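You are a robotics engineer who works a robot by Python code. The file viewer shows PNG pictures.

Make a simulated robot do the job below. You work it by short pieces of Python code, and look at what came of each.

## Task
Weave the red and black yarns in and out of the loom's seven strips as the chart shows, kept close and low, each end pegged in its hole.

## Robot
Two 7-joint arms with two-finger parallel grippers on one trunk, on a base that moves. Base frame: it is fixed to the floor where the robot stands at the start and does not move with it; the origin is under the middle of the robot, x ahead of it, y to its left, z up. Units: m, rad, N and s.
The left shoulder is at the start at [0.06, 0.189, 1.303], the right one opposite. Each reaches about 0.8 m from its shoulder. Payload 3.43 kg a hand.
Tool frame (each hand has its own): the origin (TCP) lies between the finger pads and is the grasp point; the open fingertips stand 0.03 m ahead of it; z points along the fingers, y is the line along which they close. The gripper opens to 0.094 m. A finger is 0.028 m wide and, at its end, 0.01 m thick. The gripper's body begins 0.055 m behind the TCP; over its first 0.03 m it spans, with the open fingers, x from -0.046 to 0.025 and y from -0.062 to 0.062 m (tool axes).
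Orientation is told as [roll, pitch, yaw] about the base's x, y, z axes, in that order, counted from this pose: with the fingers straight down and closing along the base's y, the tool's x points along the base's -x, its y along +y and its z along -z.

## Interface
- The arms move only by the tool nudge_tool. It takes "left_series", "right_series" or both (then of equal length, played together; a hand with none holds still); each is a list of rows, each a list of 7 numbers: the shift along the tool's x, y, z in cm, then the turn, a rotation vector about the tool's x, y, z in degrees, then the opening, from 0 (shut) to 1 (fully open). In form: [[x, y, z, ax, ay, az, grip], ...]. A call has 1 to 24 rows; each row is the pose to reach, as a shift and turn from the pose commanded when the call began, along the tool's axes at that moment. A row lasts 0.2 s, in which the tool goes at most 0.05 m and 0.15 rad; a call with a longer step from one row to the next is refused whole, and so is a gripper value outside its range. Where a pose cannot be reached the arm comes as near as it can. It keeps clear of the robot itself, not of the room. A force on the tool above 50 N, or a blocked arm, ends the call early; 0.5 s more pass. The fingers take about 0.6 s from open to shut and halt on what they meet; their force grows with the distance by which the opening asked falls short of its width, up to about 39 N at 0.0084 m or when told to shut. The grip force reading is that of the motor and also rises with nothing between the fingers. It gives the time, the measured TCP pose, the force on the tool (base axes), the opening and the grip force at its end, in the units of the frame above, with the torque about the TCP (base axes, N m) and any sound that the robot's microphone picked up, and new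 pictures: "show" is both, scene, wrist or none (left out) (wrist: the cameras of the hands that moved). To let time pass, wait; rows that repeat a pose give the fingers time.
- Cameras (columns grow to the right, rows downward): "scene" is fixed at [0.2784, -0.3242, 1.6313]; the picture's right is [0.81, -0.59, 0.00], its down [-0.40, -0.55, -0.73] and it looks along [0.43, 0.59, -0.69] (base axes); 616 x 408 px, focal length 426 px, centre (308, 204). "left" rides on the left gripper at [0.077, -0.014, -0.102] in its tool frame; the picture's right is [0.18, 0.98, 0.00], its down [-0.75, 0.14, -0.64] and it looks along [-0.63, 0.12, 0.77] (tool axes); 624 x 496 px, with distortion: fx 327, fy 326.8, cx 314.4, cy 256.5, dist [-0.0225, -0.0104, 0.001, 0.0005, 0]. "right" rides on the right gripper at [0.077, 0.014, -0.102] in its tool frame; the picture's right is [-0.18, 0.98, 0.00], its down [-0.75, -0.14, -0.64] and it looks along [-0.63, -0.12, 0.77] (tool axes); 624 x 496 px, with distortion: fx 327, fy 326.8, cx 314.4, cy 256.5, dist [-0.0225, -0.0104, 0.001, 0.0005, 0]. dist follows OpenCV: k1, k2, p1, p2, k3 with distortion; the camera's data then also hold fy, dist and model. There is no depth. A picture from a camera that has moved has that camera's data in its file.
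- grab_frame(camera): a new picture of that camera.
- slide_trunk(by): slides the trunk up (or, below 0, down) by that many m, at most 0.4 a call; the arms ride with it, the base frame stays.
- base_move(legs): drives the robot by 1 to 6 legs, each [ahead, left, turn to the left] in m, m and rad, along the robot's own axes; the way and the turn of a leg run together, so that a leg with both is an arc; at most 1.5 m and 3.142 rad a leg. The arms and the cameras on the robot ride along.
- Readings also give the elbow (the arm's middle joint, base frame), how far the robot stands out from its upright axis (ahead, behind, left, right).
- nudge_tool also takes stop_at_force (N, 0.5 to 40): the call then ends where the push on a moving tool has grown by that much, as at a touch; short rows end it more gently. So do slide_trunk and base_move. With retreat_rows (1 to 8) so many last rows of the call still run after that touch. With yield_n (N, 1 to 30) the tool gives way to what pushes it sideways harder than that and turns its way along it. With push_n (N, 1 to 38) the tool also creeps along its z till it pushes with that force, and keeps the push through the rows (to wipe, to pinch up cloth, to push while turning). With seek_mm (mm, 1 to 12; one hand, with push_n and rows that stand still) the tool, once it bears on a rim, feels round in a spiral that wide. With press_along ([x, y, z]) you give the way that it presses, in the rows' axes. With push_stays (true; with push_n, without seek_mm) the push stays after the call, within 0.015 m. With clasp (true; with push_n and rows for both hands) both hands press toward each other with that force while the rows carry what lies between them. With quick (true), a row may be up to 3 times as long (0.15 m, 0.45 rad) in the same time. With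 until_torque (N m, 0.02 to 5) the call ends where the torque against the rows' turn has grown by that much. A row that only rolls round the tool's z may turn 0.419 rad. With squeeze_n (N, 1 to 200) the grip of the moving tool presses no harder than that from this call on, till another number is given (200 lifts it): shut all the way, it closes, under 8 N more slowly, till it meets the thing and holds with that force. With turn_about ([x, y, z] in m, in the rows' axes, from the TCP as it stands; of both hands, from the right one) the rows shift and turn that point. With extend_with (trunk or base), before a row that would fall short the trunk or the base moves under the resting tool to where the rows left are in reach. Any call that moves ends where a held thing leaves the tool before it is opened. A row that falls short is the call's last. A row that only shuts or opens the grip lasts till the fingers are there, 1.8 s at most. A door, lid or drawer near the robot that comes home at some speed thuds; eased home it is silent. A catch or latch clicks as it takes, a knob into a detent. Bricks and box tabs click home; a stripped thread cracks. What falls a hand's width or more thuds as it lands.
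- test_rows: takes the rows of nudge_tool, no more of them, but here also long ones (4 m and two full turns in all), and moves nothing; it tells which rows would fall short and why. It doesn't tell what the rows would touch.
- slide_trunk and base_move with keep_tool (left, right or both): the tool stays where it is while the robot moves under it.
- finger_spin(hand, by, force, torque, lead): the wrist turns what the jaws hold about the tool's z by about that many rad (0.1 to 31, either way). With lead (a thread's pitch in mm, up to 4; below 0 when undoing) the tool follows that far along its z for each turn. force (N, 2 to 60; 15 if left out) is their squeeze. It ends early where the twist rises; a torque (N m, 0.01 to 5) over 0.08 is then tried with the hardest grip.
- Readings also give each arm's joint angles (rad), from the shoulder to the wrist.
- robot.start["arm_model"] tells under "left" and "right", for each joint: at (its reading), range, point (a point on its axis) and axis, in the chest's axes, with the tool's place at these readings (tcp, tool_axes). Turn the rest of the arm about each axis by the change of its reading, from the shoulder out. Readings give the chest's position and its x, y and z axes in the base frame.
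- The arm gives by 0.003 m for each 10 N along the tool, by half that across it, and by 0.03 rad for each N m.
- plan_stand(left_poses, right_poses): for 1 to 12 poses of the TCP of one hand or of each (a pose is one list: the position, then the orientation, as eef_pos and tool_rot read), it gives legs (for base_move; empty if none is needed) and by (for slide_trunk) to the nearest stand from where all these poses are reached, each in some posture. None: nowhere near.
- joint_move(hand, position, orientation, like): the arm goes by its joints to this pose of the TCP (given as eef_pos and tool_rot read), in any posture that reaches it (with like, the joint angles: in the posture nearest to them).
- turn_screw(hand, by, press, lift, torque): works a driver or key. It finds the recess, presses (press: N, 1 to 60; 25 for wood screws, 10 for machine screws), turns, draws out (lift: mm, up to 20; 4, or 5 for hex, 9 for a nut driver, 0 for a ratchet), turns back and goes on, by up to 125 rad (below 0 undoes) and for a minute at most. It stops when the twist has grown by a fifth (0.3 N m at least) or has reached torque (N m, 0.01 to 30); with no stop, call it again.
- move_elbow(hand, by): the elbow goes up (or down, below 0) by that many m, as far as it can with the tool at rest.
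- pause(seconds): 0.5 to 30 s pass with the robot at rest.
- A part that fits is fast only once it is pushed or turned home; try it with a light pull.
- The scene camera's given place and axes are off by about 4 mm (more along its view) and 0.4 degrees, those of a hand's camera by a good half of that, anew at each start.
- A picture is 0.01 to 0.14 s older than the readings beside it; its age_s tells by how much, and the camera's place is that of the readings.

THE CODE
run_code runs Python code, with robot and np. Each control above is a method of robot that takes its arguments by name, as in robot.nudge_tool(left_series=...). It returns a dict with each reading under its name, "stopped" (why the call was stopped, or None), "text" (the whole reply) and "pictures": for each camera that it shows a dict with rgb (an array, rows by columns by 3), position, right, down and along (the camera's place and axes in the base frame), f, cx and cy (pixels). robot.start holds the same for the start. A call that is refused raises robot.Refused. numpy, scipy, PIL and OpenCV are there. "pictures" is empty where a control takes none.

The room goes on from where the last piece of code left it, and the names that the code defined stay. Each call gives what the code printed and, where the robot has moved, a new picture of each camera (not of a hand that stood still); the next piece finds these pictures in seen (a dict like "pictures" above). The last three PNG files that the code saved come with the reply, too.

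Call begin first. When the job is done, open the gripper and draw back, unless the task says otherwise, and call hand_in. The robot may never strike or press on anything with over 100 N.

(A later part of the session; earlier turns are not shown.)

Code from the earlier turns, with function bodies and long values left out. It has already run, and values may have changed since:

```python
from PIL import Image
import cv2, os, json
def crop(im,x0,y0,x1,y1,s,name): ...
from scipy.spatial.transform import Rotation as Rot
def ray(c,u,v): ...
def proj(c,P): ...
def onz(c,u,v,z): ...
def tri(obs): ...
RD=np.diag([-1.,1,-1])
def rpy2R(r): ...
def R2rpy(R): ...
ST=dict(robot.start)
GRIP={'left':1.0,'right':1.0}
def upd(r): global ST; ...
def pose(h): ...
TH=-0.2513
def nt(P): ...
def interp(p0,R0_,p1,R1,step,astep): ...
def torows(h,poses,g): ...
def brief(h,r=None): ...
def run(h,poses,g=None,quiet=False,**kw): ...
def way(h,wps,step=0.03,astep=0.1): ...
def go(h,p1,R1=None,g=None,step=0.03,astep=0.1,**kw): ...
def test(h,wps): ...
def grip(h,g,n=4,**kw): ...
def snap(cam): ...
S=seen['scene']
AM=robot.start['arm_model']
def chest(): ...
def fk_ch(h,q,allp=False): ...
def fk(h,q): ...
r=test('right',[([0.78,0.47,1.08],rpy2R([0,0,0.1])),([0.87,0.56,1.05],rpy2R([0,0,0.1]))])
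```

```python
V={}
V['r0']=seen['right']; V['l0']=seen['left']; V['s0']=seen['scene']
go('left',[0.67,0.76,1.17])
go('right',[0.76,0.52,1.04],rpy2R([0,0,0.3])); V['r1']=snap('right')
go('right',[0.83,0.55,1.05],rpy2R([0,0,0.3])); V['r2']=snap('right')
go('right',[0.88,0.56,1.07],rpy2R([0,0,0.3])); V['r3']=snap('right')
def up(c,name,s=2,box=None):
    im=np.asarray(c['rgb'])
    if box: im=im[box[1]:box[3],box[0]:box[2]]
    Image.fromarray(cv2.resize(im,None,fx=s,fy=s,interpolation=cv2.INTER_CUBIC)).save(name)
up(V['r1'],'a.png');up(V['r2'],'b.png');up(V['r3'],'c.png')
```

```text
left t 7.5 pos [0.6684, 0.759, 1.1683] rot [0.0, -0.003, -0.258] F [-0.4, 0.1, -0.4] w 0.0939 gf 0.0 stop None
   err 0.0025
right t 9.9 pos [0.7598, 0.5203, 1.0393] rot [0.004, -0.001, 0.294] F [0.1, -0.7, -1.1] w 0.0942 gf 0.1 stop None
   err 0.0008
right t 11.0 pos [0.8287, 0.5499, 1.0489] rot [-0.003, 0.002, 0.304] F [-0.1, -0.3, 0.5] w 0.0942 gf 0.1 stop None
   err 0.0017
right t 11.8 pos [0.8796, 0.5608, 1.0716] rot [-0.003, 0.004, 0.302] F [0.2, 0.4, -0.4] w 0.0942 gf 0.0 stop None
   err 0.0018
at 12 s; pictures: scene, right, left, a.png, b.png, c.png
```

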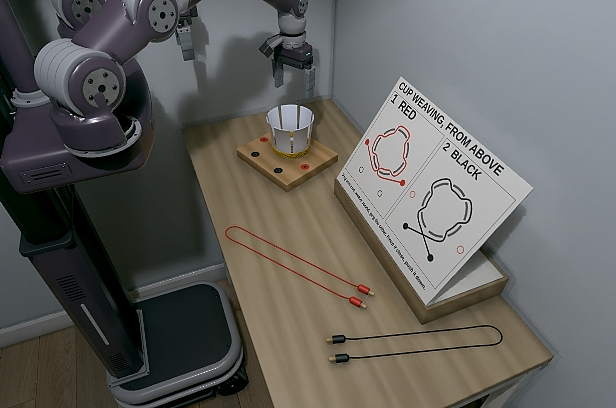

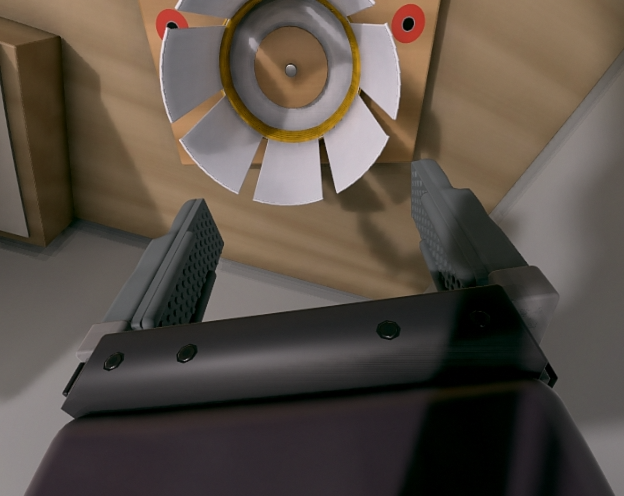

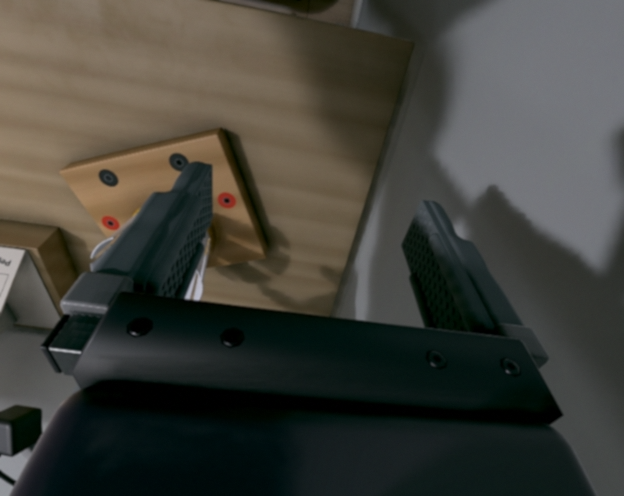

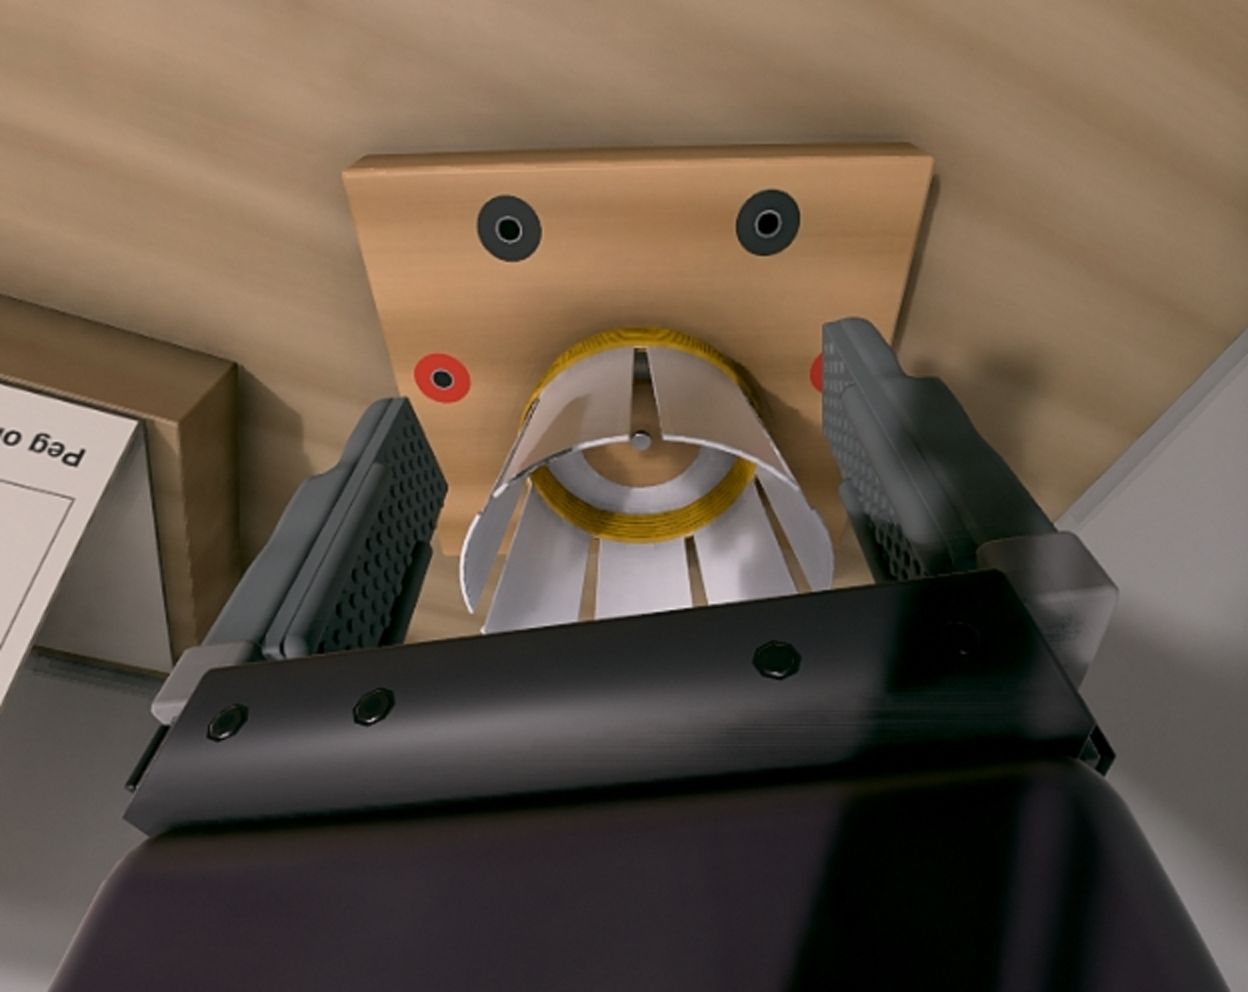

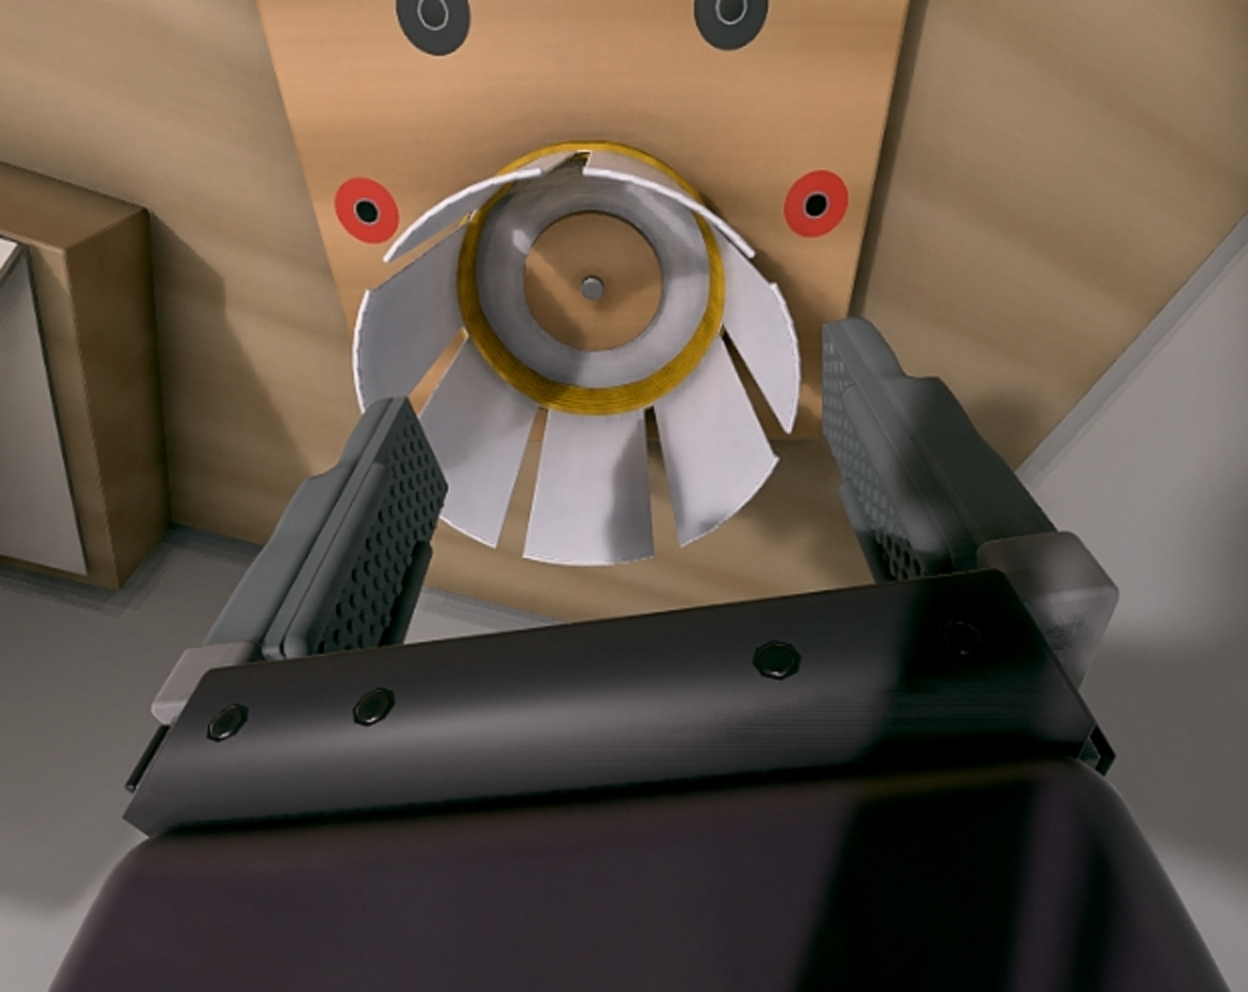

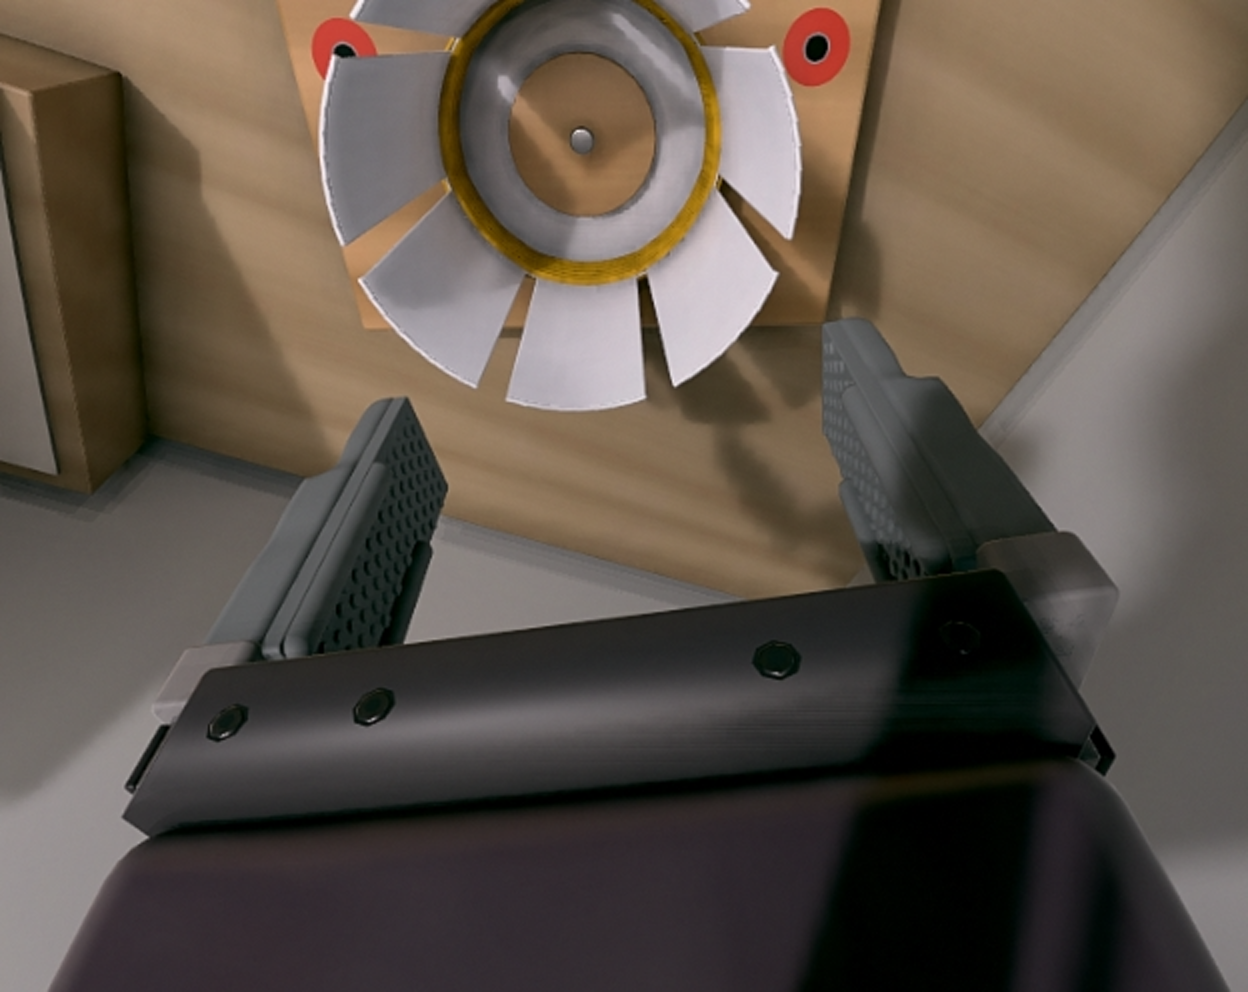

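```python
def h2(x,y,s=2): return ((x+0.5)/s-0.5,(y+0.5)/s-0.5)
O={
'bR':{'r1':h2(509,229),'r2':h2(433,12),'r0':(377,162),'l0':(91,132),'s0':(278,170)},
'bL':{'r1':h2(768,223),'r2':h2(730,6),'r0':(466,113),'l0':(174,111),'s0':(255,154)},
'rR':{'r1':h2(442,379),'r2':h2(366,210),'r0':(372,219),'s0':(304.5,166.3)},
'rL':{'r2':h2(816,204),'r3':h2(817,47),'r0':(518,145),'l0':(230,160),'s0':(263.5,139.2)},
'screw':{'r1':h2(641,440),'r2':h2(592,288),'r3':h2(581,139)},
'S1b':{'r2':h2(386,261),'r3':h2(353,19),'r1':h2(497,494)},
'S2a':{'r2':h2(367,291),'r3':h2(332,57),'r1':h2(478,514)},
'S2b':{'r3':h2(344,246),'r1':h2(472,613)},
'S3b':{'r2':h2(496,547),'r3':h2(476,388)},
'S4a':{'r2':h2(523,557),'r3':h2(507,401)},
'S4b':{'r2':h2(653,555),'r3':h2(646,399)},
'S5a':{'r2':h2(681,546),'r3':h2(675,387)},
'S5b':{'r2':h2(779,459),'r3':h2(778,273)},
'S6a':{'r2':h2(791,433),'r3':h2(790,239)},
'S6b':{'r2':h2(774,284),'r3':h2(774,47)},
'S7a':{'r2':h2(753,255),'r3':h2(748,8)},
'S7b':{'r2':h2(584,171),'r1':h2(662,437)},
'cFR':{'r1':h2(343,173),'r0':(320.5,170)},
'cFL':{'r1':h2(933,157),'r0':(521,57)},
'cBR':{'r1':h2(444,555),'r3':h2(364,328)},
}
PT={}
for k,o in O.items():
    X,e=tri([(V[c],*uv) for c,uv in o.items() if c[0]=='r']); PT[k]=X
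    print(k,X,e,{c:(proj(V[c],X)[0]-uv).round(1) for c,uv in o.items() if c[0]!='r'})
```

```text
bR [0.7674 0.4701 0.8587] [0.0021, 0.001, 0.0012] {'l0': array([ 0.1, -3.7]), 's0': array([4.2, 7.4])}
bL [0.7535 0.5752 0.8607] [0.0016, 0.0005, 0.0012] {'l0': array([-0.9, -3.1]), 's0': array([3.7, 6.3])}
rR [0.8384 0.4388 0.8626] [0.0018, 0.0008, 0.001] {'s0': array([4.5, 6.4])}
rL [0.8142 0.6241 0.8604] [0.0006, 0.0006, 0.001] {'l0': array([-1. , -3.5]), 's0': array([3.8, 6.4])}
screw [0.8549 0.5355 0.8766] [0.0009, 0.0004, 0.0004] {}
S1b [0.8164 0.4823 0.9747] [0.0008, 0.0005, 0.0013] {}
S2a [0.8251 0.4761 0.9751] [0.0006, 0.0006, 0.0012] {}
S2b [0.8732 0.4727 0.9758] [0.0006, 0.0006] {}
S3b [0.9169 0.5099 0.9759] [0.0, 0.0] {}
S4a [0.9211 0.52   0.9755] [0.0004, 0.0004] {}
S4b [0.915  0.5678 0.9748] [0.0004, 0.0004] {}
S5a [0.9088 0.5771 0.9753] [0.0002, 0.0002] {}
S5b [0.8661 0.6019 0.9764] [0.0, 0.0] {}
S6a [0.8558 0.6029 0.9765] [0.0002, 0.0002] {}
S6b [0.8108 0.5865 0.9741] [0.0002, 0.0002] {}
S7a [0.8036 0.5784 0.9751] [0.0001, 0.0001] {}
S7b [0.7884 0.5328 0.9751] [0.0002, 0.0002] {}
cFR [0.7586 0.3992 0.8356] [0.0018, 0.0018] {}
cFL [0.7245 0.6381 0.8505] [0.0004, 0.0004] {}
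cBR [0.9536 0.4329 0.8647] [0.0008, 0.0008] {}
at 12 s; pictures: none, as the robot has not moved
```

```python
VP={}
def view(name,h,pos,R):
    go(h,pos,R,quiet=True); r=upd(robot.pause(seconds=0.5)); V[name]=snap(h); VP[name]=(h,)+pose(h)
C0=np.array([0.855,0.536,0.86])
def lookpose(h,target,dist,yaw,pitch,up_ang=0.35):
    # tool orientation: yaw about z, pitch about the tool's closing axis; target appears up_ang above the picture centre
    R=Rot.from_euler('z',yaw).as_matrix()@Rot.from_euler('y',pitch).as_matrix()@RD
    s=1 if h=='right' else -1
    cp=np.array([0.077,0.014*s,-0.102]); al=np.array([-0.63,-0.12*s,0.77]); dn=np.array([-0.75,-0.14*s,-0.64])
    d=R@(al*np.cos(up_ang)-dn*np.sin(up_ang))
    return np.array(target)-d*dist-R@cp,R
tg=[0.82,0.53,0.87]
for nm,(yaw,pit,dist) in dict(r4=(0.3,0,0.33),r5=(1.0,0,0.33),r6=(1.6,0,0.33),r7=(-0.4,0,0.33),r8=(0.3,-0.5,0.32),r9=(0.9,-0.6,0.30)).items():
    P,R=lookpose('right',tg,dist,yaw,pit); print(nm,P)
    view(nm,'right',P,R)
def mosaic(names,fn,cols=3,s=1):
    ims=[np.asarray(V[n]['rgb'] if isinstance(n,str) else n['rgb']) for n in names]
    ims=[cv2.resize(i,None,fx=s,fy=s,interpolation=cv2.INTER_CUBIC) for i in ims]
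    H_=max(i.shape[0] for i in ims);W_=max(i.shape[1] for i in ims)
    rows=(len(ims)+cols-1)//cols
    out=np.zeros((H_*rows,W_*cols,3),np.uint8)
    for k,i in enumerate(ims): out[(k//cols)*H_:(k//cols)*H_+i.shape[0],(k%cols)*W_:(k%cols)*W_+i.shape[1]]=i
    Image.fromarray(out).save(fn)
mosaic(['r4','r5','r6','r7','r8','r9'],'a.png')
```

```text
r4 [0.7859 0.5271 1.0791]
r5 [0.7957 0.5058 1.0791]
r6 [0.8136 0.4964 1.0791]
r7 [0.7921 0.5498 1.0791]
r8 [0.7013 0.5003 1.0308]
right t 25.4 pos [0.7071, 0.5045, 1.038] rot [0.023, -0.458, 0.218] F [0.6, -0.3, -0.2] w 0.0942 gf 0.0 stop None
   err 0.0101
r9 [0.7403 0.4383 1.006 ]
right t 27.7 pos [0.7423, 0.4352, 1.0081] rot [0.002, -0.596, 0.899] F [-0.4, 0.2, 0.3] w 0.0942 gf 0.1 stop None
   err 0.0042
at 28 s; pictures: scene, right, a.png
```

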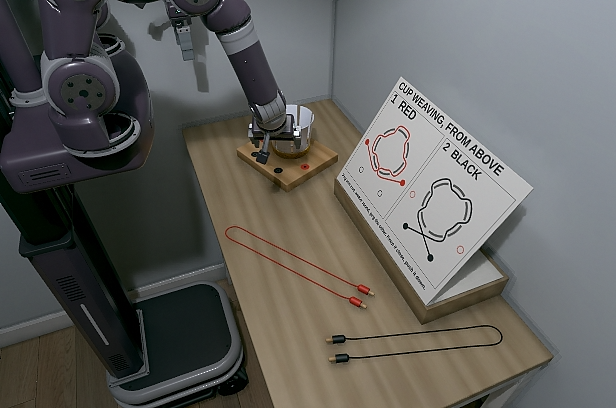

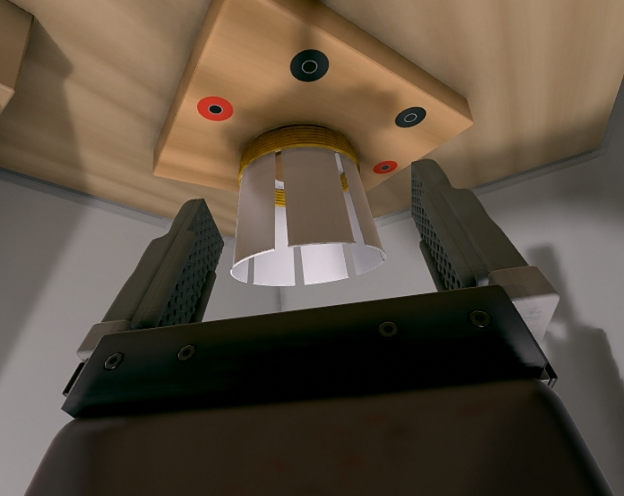

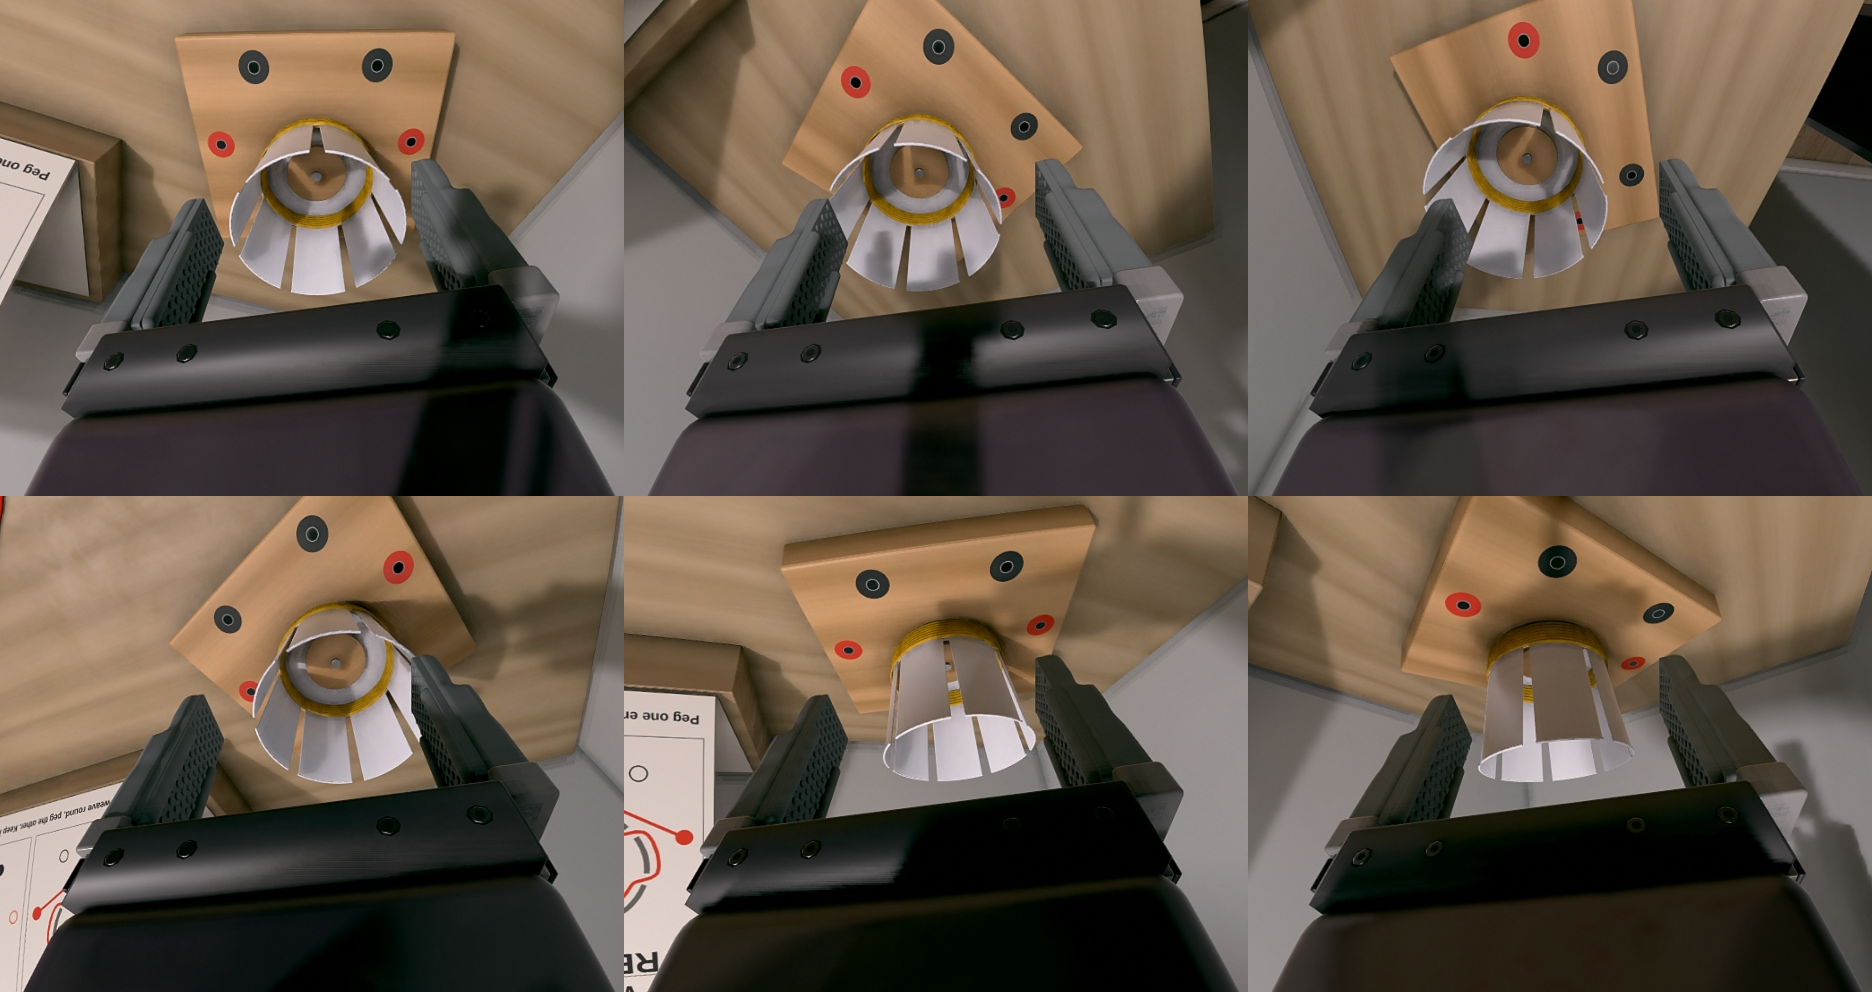

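```python
from scipy.optimize import least_squares
from scipy import ndimage as ndi
def onz_many(c,uv,z):
    K=np.array([[c['f'],0,c['cx']],[0,c.get('fy',c['f']),c['cy']],[0,0,1.]])
    xy=cv2.undistortPoints(np.array(uv,float).reshape(-1,1,2),K,np.array(c.get('dist',np.zeros(5)),float)).reshape(-1,2)
    d=xy[:,:1]*np.array(c['right'])+xy[:,1:]*np.array(c['down'])+np.array(c['along'])
    o=np.array(c['position']); return o+d*((z-o[2])/d[:,2])[:,None]
def ortho(c,ctr,half,res,z):
    n=int(2*half/res); g=(np.arange(n)-(n-1)/2)*res
    X,Y=np.meshgrid(-g,-g,indexing='ij')   # rows: -x ; cols: -y  (top view, x up, y left)
    P=np.stack([X+ctr[0],Y+ctr[1],np.full_like(X,z)],-1).reshape(-1,3)
    uv=proj(c,P).reshape(n,n,2).astype(np.float32)
    return cv2.remap(np.asarray(c['rgb']),uv[...,0],uv[...,1],cv2.INTER_CUBIC),P.reshape(n,n,3)
def ring(c,X,col):
    im,P=ortho(c,X,0.022,0.0002,X[2]); f=im.astype(float)
    if col=='r': m=(f[...,0]-f[...,1])/(f[...,0]+10)>0.45
    else: m=((f[...,0]-f[...,2])/(f[...,0]+10)<0.16)&(f.sum(2)>5)
    m=ndi.binary_fill_holes(ndi.binary_closing(m,iterations=2)); lab,n=ndi.label(m)
    k=lab[lab.shape[0]//2,lab.shape[1]//2]
    if k==0: return None
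    m=lab==k; e=m&~ndi.binary_erosion(m); Q=P[e][:,:2]
    s=least_squares(lambda x:np.linalg.norm(Q-x[:2],axis=1)-x[2],[X[0],X[1],0.012])
    rms=np.sqrt(np.mean(s.fun**2))
    if rms>0.0004: return None
    return proj(c,[s.x[0],s.x[1],X[2]])[0],s.x[2],rms
HN=['bR','bL','rR','rL']
obs=[]
for v in ['r0','r1','r2','r3','r4','r5','r6','r7','r8','r9']:
    for k in HN:
        X=PT[k].copy(); X[2]=0.861
        uv=proj(V[v],X)[0]
        if not(15<uv[0]<610 and 15<uv[1]<480): continue
        o=ring(V[v],X,k[0])
        if o: obs.append((v,k,o[0])); print(v,k,o[0],(o[0]-uv).round(1),round(o[1],4),round(o[2],5))
```

```text
r0 bR [377.1621 162.8783] [-1.  -0.4] 0.0111 0.00013
r0 bL [465.784  113.0499] [-1.5 -0.2] 0.0114 0.00014
r0 rR [371.6565 218.856 ] [-0.9  0.3] 0.013 0.0001
r0 rL [517.7959 145.032 ] [-1.4  0.1] 0.0131 9e-05
r1 bR [254.1274 114.2169] [2.  1.3] 0.0119 9e-05
r1 bL [383.5389 111.3003] [0.9 1.6] 0.0118 9e-05
r1 rR [220.7462 188.9395] [1.2 1.8] 0.0131 8e-05
r2 rR [183.013  105.2156] [-1.2  0.4] 0.0131 7e-05
r2 rL [407.5457 101.9657] [0.2 0.5] 0.0131 7e-05
r3 rL [407.7457  23.6459] [-0.  -0.2] 0.0131 7e-05
r4 bR [253.4169  66.9508] [ 1.1 -0.3] 0.0119 8e-05
r4 bL [376.7853  65.1701] [ 0.9 -0.1] 0.0119 8e-05
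r4 rR [220.849  144.2059] [0.4 0.8] 0.0131 8e-05
r4 rL [410.6738 141.5555] [0.6 0.5] 0.0131 7e-05
r5 bR [314.2166  46.5589] [4.2 7.9] 0.0119 0.0001
r5 bL [399.7615 126.322 ] [2.4 6.1] 0.0116 0.00013
r5 rR [231.4224  82.0715] [3.9 7.6] 0.0131 7e-05
r6 bR [364.3458  67.1157] [ 1.7 12.2] 0.0118 0.00011
r6 bL [383.2018 174.8259] [0.8 8.1] 0.0114 0.00012
r6 rR [275.3639  40.0298] [ 2.5 12.8] 0.013 0.00021
r7 bR [227.3314 123.2051] [-4.1 -0.7] 0.0117 9e-05
r7 bL [311.8391  37.7588] [-4. -1.] 0.012 9e-05
r7 rL [397.9746  71.3082] [-3.1 -0.2] 0.0131 8e-05
r8 bR [248.2065  88.1172] [3.2 7.1] 0.0119 0.00011
r8 bL [382.1464  70.3695] [1.5 7.7] 0.012 0.00014
r8 rR [224.0986 153.774 ] [2.3 6. ] 0.0133 0.00011
r8 rL [415.9054 128.8825] [0.4 6.3] 0.0133 8e-05
at 28 s; pictures: none, as the robot has not moved
```

```python
CAL={'right':np.zeros(6),'left':np.zeros(6)}
def adj(c,x):
    A=np.array([c['right'],c['down'],c['along']]).T
    d=dict(c); A2=A@Rot.from_rotvec(x[3:6]).as_matrix()
    d['position']=np.array(c['position'])+A@x[:3]
    d['right'],d['down'],d['along']=A2.T
    return d
extra=[(c,k,np.array(uv)) for k,o in O.items() if k[0] in 'Ss' for c,uv in o.items() if c[0]=='r']
names=sorted(set(k for _,k,_ in obs+extra))
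vn=sorted(set(v for v,_,_ in obs+extra))
def res(x,pv=True):
    cal=x[:6]; P=x[6:6+3*len(names)].reshape(-1,3); dv=x[6+3*len(names):].reshape(-1,6); out=[]
    cams={v:adj(V[v],cal+dv[i]) for i,v in enumerate(vn)}
    for v,k,uv in obs: out+=list((proj(cams[v],P[names.index(k)])[0]-uv)/0.3)
    for v,k,uv in extra: out+=list((proj(cams[v],P[names.index(k)])[0]-uv)/0.7)
    out+=list(cal[:3]/0.005)+list(cal[3:]/0.01)
    out+=list((dv[:,:3]/0.0006).ravel())+list((dv[:,3:]/0.002).ravel())
    zs=[P[names.index(k),2] for k in HN]; out+=list((zs-np.mean(zs))/0.0002)
    return np.array(out)
x0=np.concatenate([np.zeros(6)]+[PT[k] for k in names]+[np.zeros(6*len(vn))])
s=least_squares(res,x0,x_scale=0.001)
print(s.cost,s.x[:6]); 
P_=s.x[6:6+3*len(names)].reshape(-1,3)
for k,X in zip(names,P_): print(k,X)
print(dict(zip(vn,s.x[6+3*len(names):].reshape(-1,6))))
J=s.jac; cov=np.linalg.inv(J.T@J); print(np.sqrt(np.diag(cov))[:12])
for v in ['r4','r5','r6','r7','r8','r9']:
    h,p_,R_=VP[v]; c=V[v]; print(v,R_.T@(c['position']-p_),R_.T@c['along'],R_.T@c['right'])
```

```text
10.312038358705541 [ 0.0023  0.0003 -0.0063  0.0001  0.0044  0.0047]
S1b [0.8123 0.4855 0.9797]
S2a [0.8209 0.4793 0.9801]
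S2b [0.8687 0.4757 0.9812]
S3b [0.9121 0.5134 0.9813]
S4a [0.9163 0.5235 0.9809]
S4b [0.9104 0.5711 0.9803]
S5a [0.9043 0.5804 0.9808]
S5b [0.8618 0.605  0.9821]
S6a [0.8516 0.6061 0.9822]
S6b [0.8066 0.5897 0.9801]
S7a [0.7995 0.5817 0.9809]
S7b [0.7847 0.5359 0.9799]
bL [0.7492 0.5787 0.8714]
bR [0.7624 0.4756 0.8714]
rL [0.8097 0.627  0.8714]
rR [0.833  0.4443 0.8714]
screw [0.8506 0.5393 0.8824]
{'r0': array([ 0.0002, -0.0001,  0.0001,  0.0006,  0.0006,  0.0002]), 'r1': array([-0.0002,  0.0004, -0.0009, -0.0004, -0.0002, -0.0001]), 'r2': array([ 0.0004, -0.0001,  0.0005, -0.0008,  0.0009, -0.0002]), 'r3': array([ 0.0001, -0.0001,  0.0002, -0.0001,  0.0003,  0.0008]), 'r4': array([-0.0001,  0.0003,  0.0002, -0.0014, -0.0003,  0.0003]), 'r5': array([-0.0002, -0.0003, -0.0001,  0.0014, -0.0008, -0.    ]), 'r6': array([-0.    , -0.    ,  0.0001,  0.0001, -0.0002, -0.0001]), 'r7': array([-0.0002, -0.0003,  0.0001,  0.0009, -0.0004, -0.0003]), 'r8': array([-0.0001,  0.0002, -0.0003, -0.0001,  0.0001, -0.0005])}
[0.0012 0.0017 0.0019 0.0035 0.0037 0.0036 0.0008 0.0008 0.0021 0.0009 0.0008 0.0021]
r4 [ 0.0784  0.0148 -0.1012] [-0.6293 -0.1212  0.7676] [-0.186   0.9826  0.0027]
r5 [ 0.0768  0.0155 -0.1022] [-0.6319 -0.1186  0.766 ] [-0.1837  0.983   0.0007]
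r6 [ 0.0765  0.016  -0.1021] [-0.631  -0.1191  0.7666] [-0.1842  0.9829  0.0011]
r7 [ 0.0771  0.0143 -0.1031] [-0.63   -0.1197  0.7673] [-0.1851  0.9828  0.0012]
r8 [ 0.0764  0.0135 -0.1023] [-0.6308 -0.1217  0.7663] [-0.187   0.9824  0.0021]
r9 [ 0.0773  0.0145 -0.1017] [-0.63   -0.116   0.7679] [-0.1827  0.9832 -0.0012]
at 28 s; pictures: none, as the robot has not moved
```

```python
CAL['right']=s.x[:6].copy(); PT2={k:X for k,X in zip(names,P_)}
def cam(name,h='right'):
    c=V[name] if isinstance(name,str) else name
    return adj(c,CAL[h])
go('right',[0.70,0.40,1.10],rpy2R([0,0,0.0]))
view('y1','right',[0.60,0.22,1.12],rpy2R([0,0,-0.25]))
view('y2','right',[0.64,0.07,0.99],rpy2R([0,0,-0.9]))
view('y3','right',[0.67,0.03,0.93],rpy2R([0,0,-1.1]))
up(V['y1'],'a.png');up(V['y2'],'b.png');up(V['y3'],'c.png')
print(ST['right_joint angles'])
```

```text
right t 30.5 pos [0.7069, 0.4062, 1.0822] rot [0.039, -0.1, 0.146] F [0.3, 0.2, -1.1] w 0.0942 gf 0.1 stop None
   err 0.0201
right t 31.5 pos [0.6809, 0.3674, 1.0891] rot [0.038, -0.076, 0.055] F [0.4, -0.6, 0.0] w 0.0942 gf 0.0 stop None
   err 0.1710
right t 33.4 pos [0.6665, 0.2686, 1.0578] rot [0.036, -0.051, -0.263] F [-0.6, 0.1, 0.0] w 0.0942 gf 0.1 stop None
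   err 0.2115
right t 35.5 pos [0.6677, 0.2431, 1.0412] rot [0.04, -0.045, -0.36] F [1.0, -0.6, 1.2] w 0.0942 gf 0.1 stop None
   err 0.2404
[0.236, 0.857, -0.138, 2.225, -2.854, -0.162, 2.723]
at 36 s; pictures: scene, right, a.png, b.png, c.png
```

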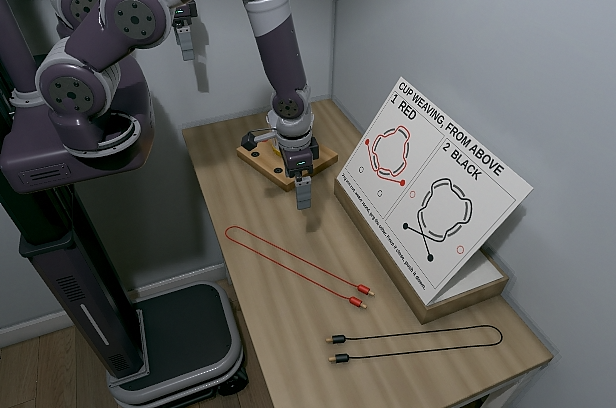

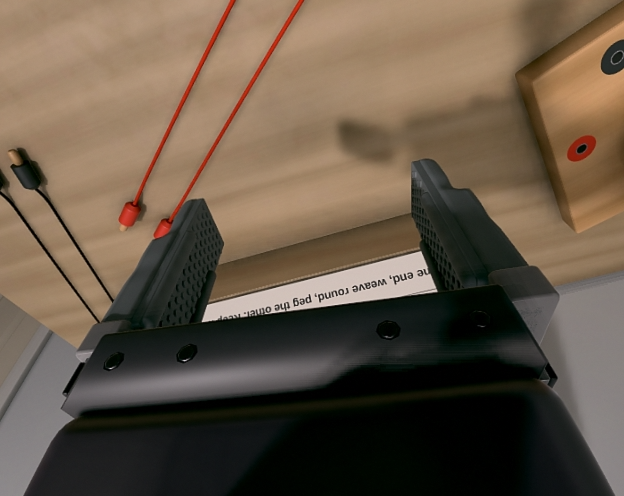

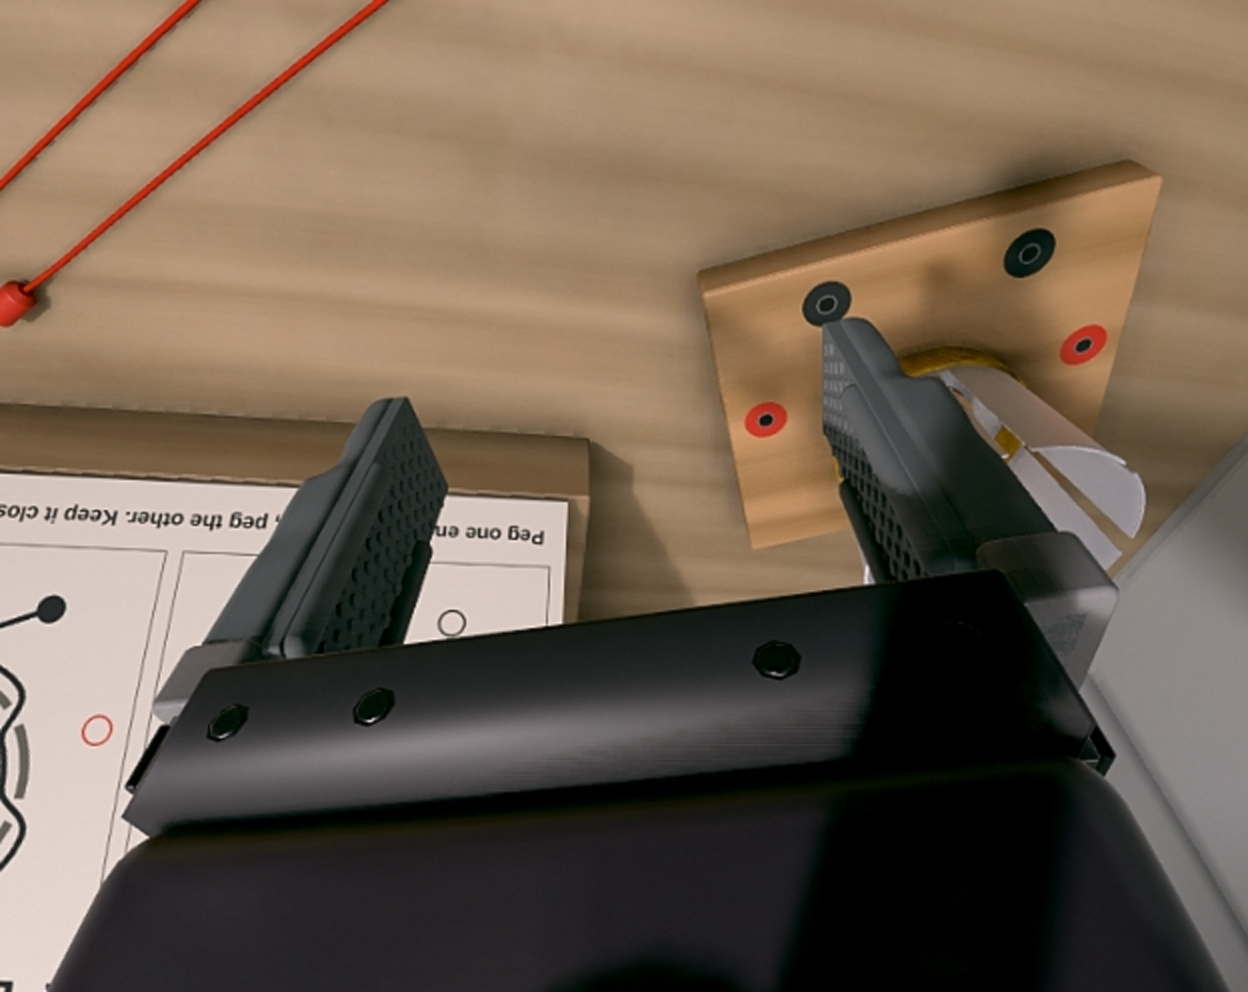

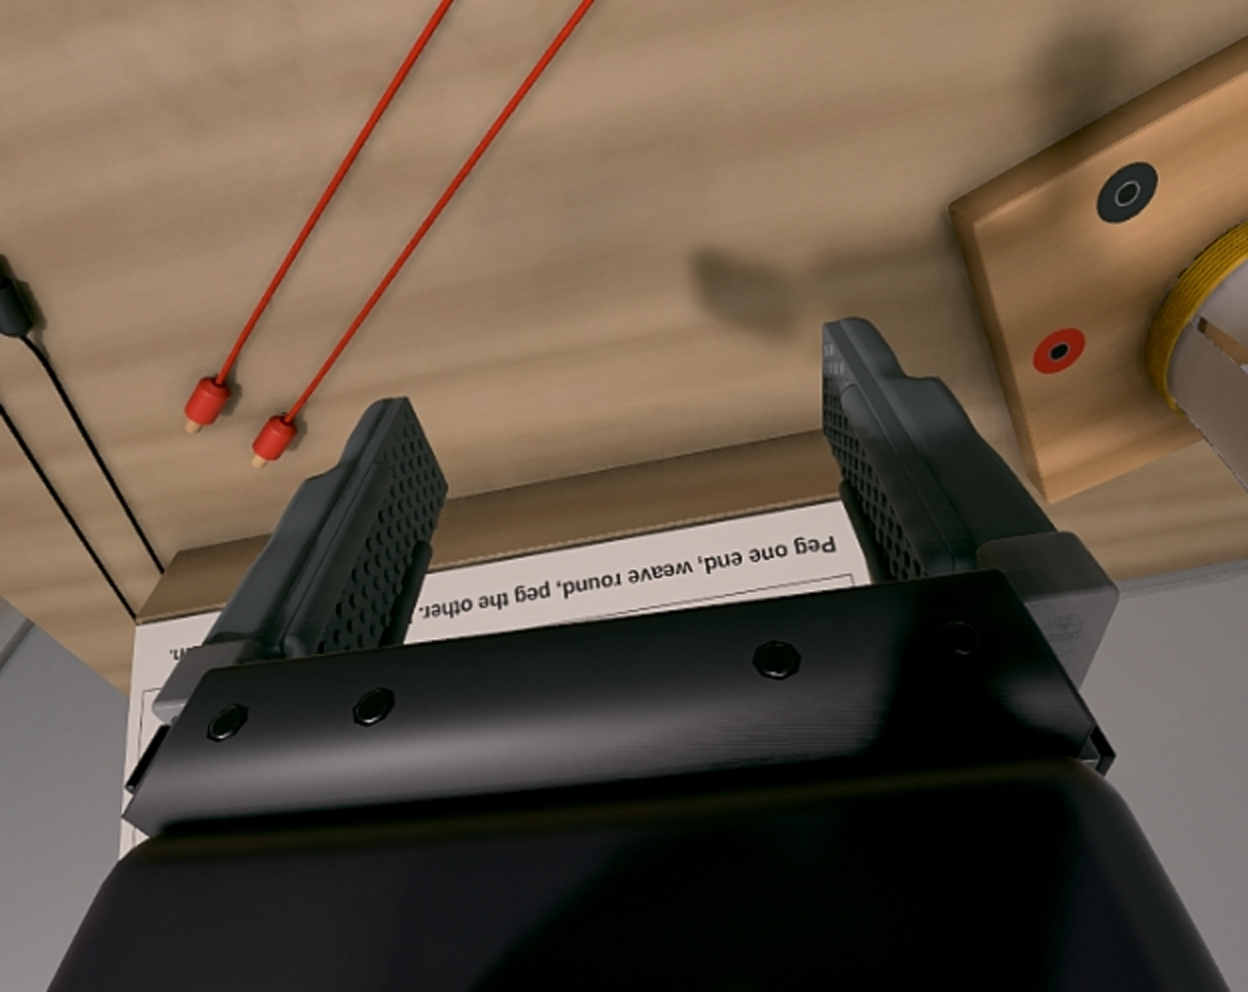

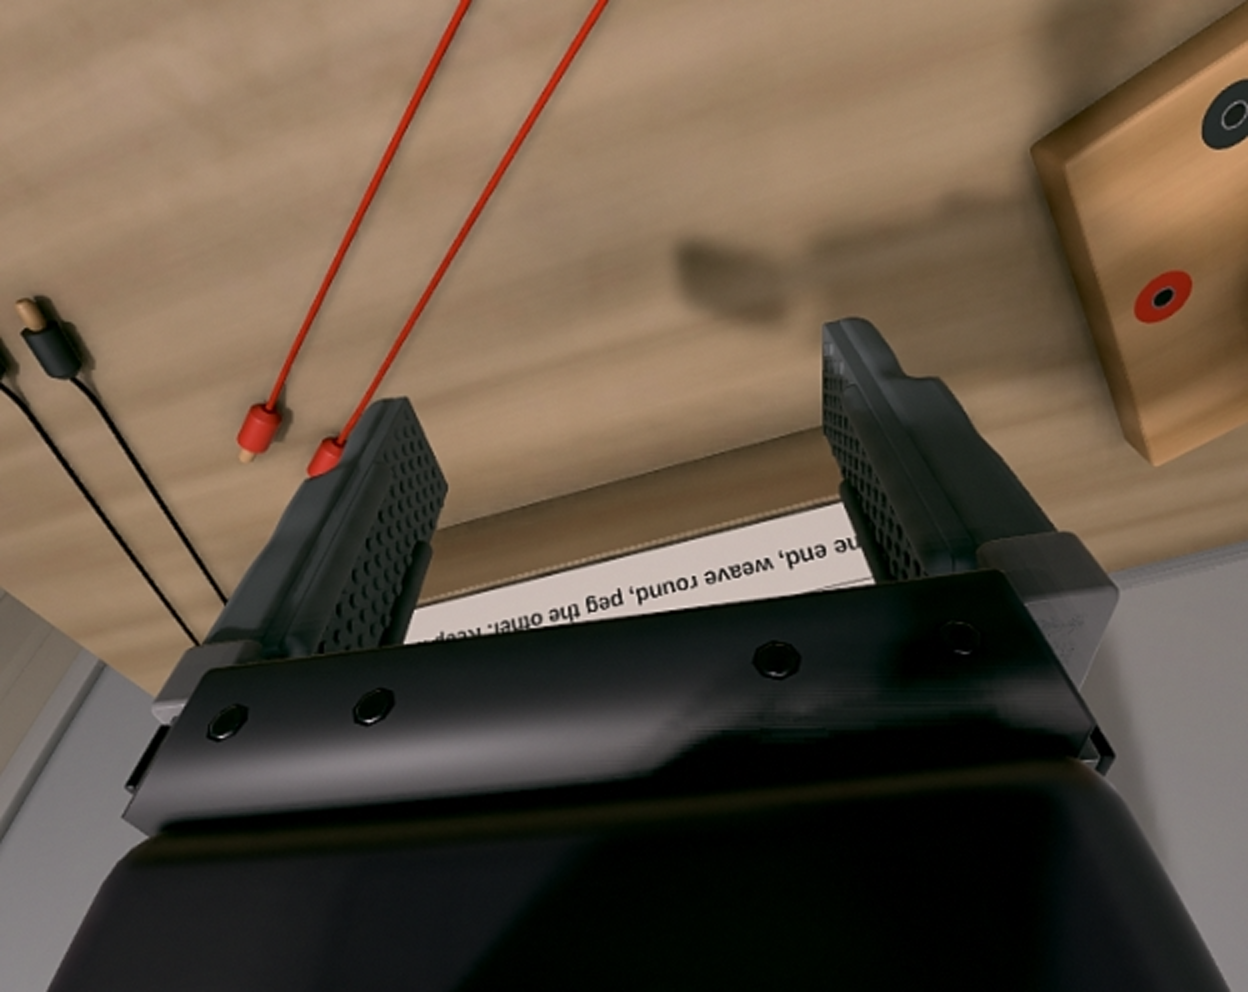

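```python
class Abort(Exception): pass
def run(h,poses,g=None,quiet=False,check=True,tol=0.005,**kw):
    if g is not None: GRIP[h]=g
    i=0;r=None
    while i<len(poses):
        ch=poses[i:i+24]; i+=24
        rows=torows(h,ch,GRIP[h])
        if check:
            t=robot.test_rows(**{h+'_series':rows})['text']
            if 'every row is in reach' not in t: print(t); raise Abort('reach')
        r=upd(robot.nudge_tool(**{h+'_series':rows},**kw))
        if r['stopped']: break
    err=np.linalg.norm(pose(h)[0]-poses[-1][0])
    if not quiet or r['stopped'] or err>tol:
        brief(h); print('   err %.4f'%err,'q',ST[h+'_joint angles'])
    if r['stopped'] and 'stop_at_force' not in kw: raise Abort(r['stopped'])
    if err>2*tol and not r['stopped'] and 'push_n' not in kw: raise Abort('short')
    return r
def jmove(h,P,R,like=None):
    kw=dict(hand=h,position=[float(x) for x in P],orientation=[float(x) for x in R2rpy(R)])
    if like is not None: kw['like']=[float(x) for x in like]
    r=upd(robot.joint_move(**kw)); brief(h); print('   q',ST[h+'_joint angles']); return r
def ik(h,P,R,q0,w=0.02):
    rg=np.array(AM[h]['range']); q0=np.clip(np.array(q0,float),rg[:,0]+0.03,rg[:,1]-0.03)
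    def f(q):
        p_,R_=fk(h,q); return np.concatenate([(p_-P)*10,Rot.from_matrix(R_@R.T).as_rotvec(),w*(q-q0)*0.1])
    s=least_squares(f,q0,bounds=(rg[:,0]+0.02,rg[:,1]-0.02))
    return s.x,float(np.linalg.norm(s.fun[:6]))
jmove('right',[0.62,0.25,1.12],rpy2R([0,0,-0.4]),like=[0.2,0.4,0.35,2.0,0,0.4,0.0])
view('y1','right',[0.60,0.22,1.12],rpy2R([0,0,-0.25]))
view('y2','right',[0.66,0.07,1.0],rpy2R([0,0,-0.9]))
print(ST['right_joint angles'])
up(V['y1'],'a.png');up(V['y2'],'b.png')
```

```text
right t 39.5 pos [0.6202, 0.2501, 1.1208] rot [-0.001, 0.002, -0.404] F [1.2, -0.7, 0.0] w 0.0942 gf 0.1 stop None
   q [0.258, 0.37, 0.18, 2.217, -0.002, 0.377, -0.112]
[0.565, 0.991, 0.127, 1.539, -0.014, 0.483, 0.087]
at 43 s; pictures: scene, right, a.png, b.png
```

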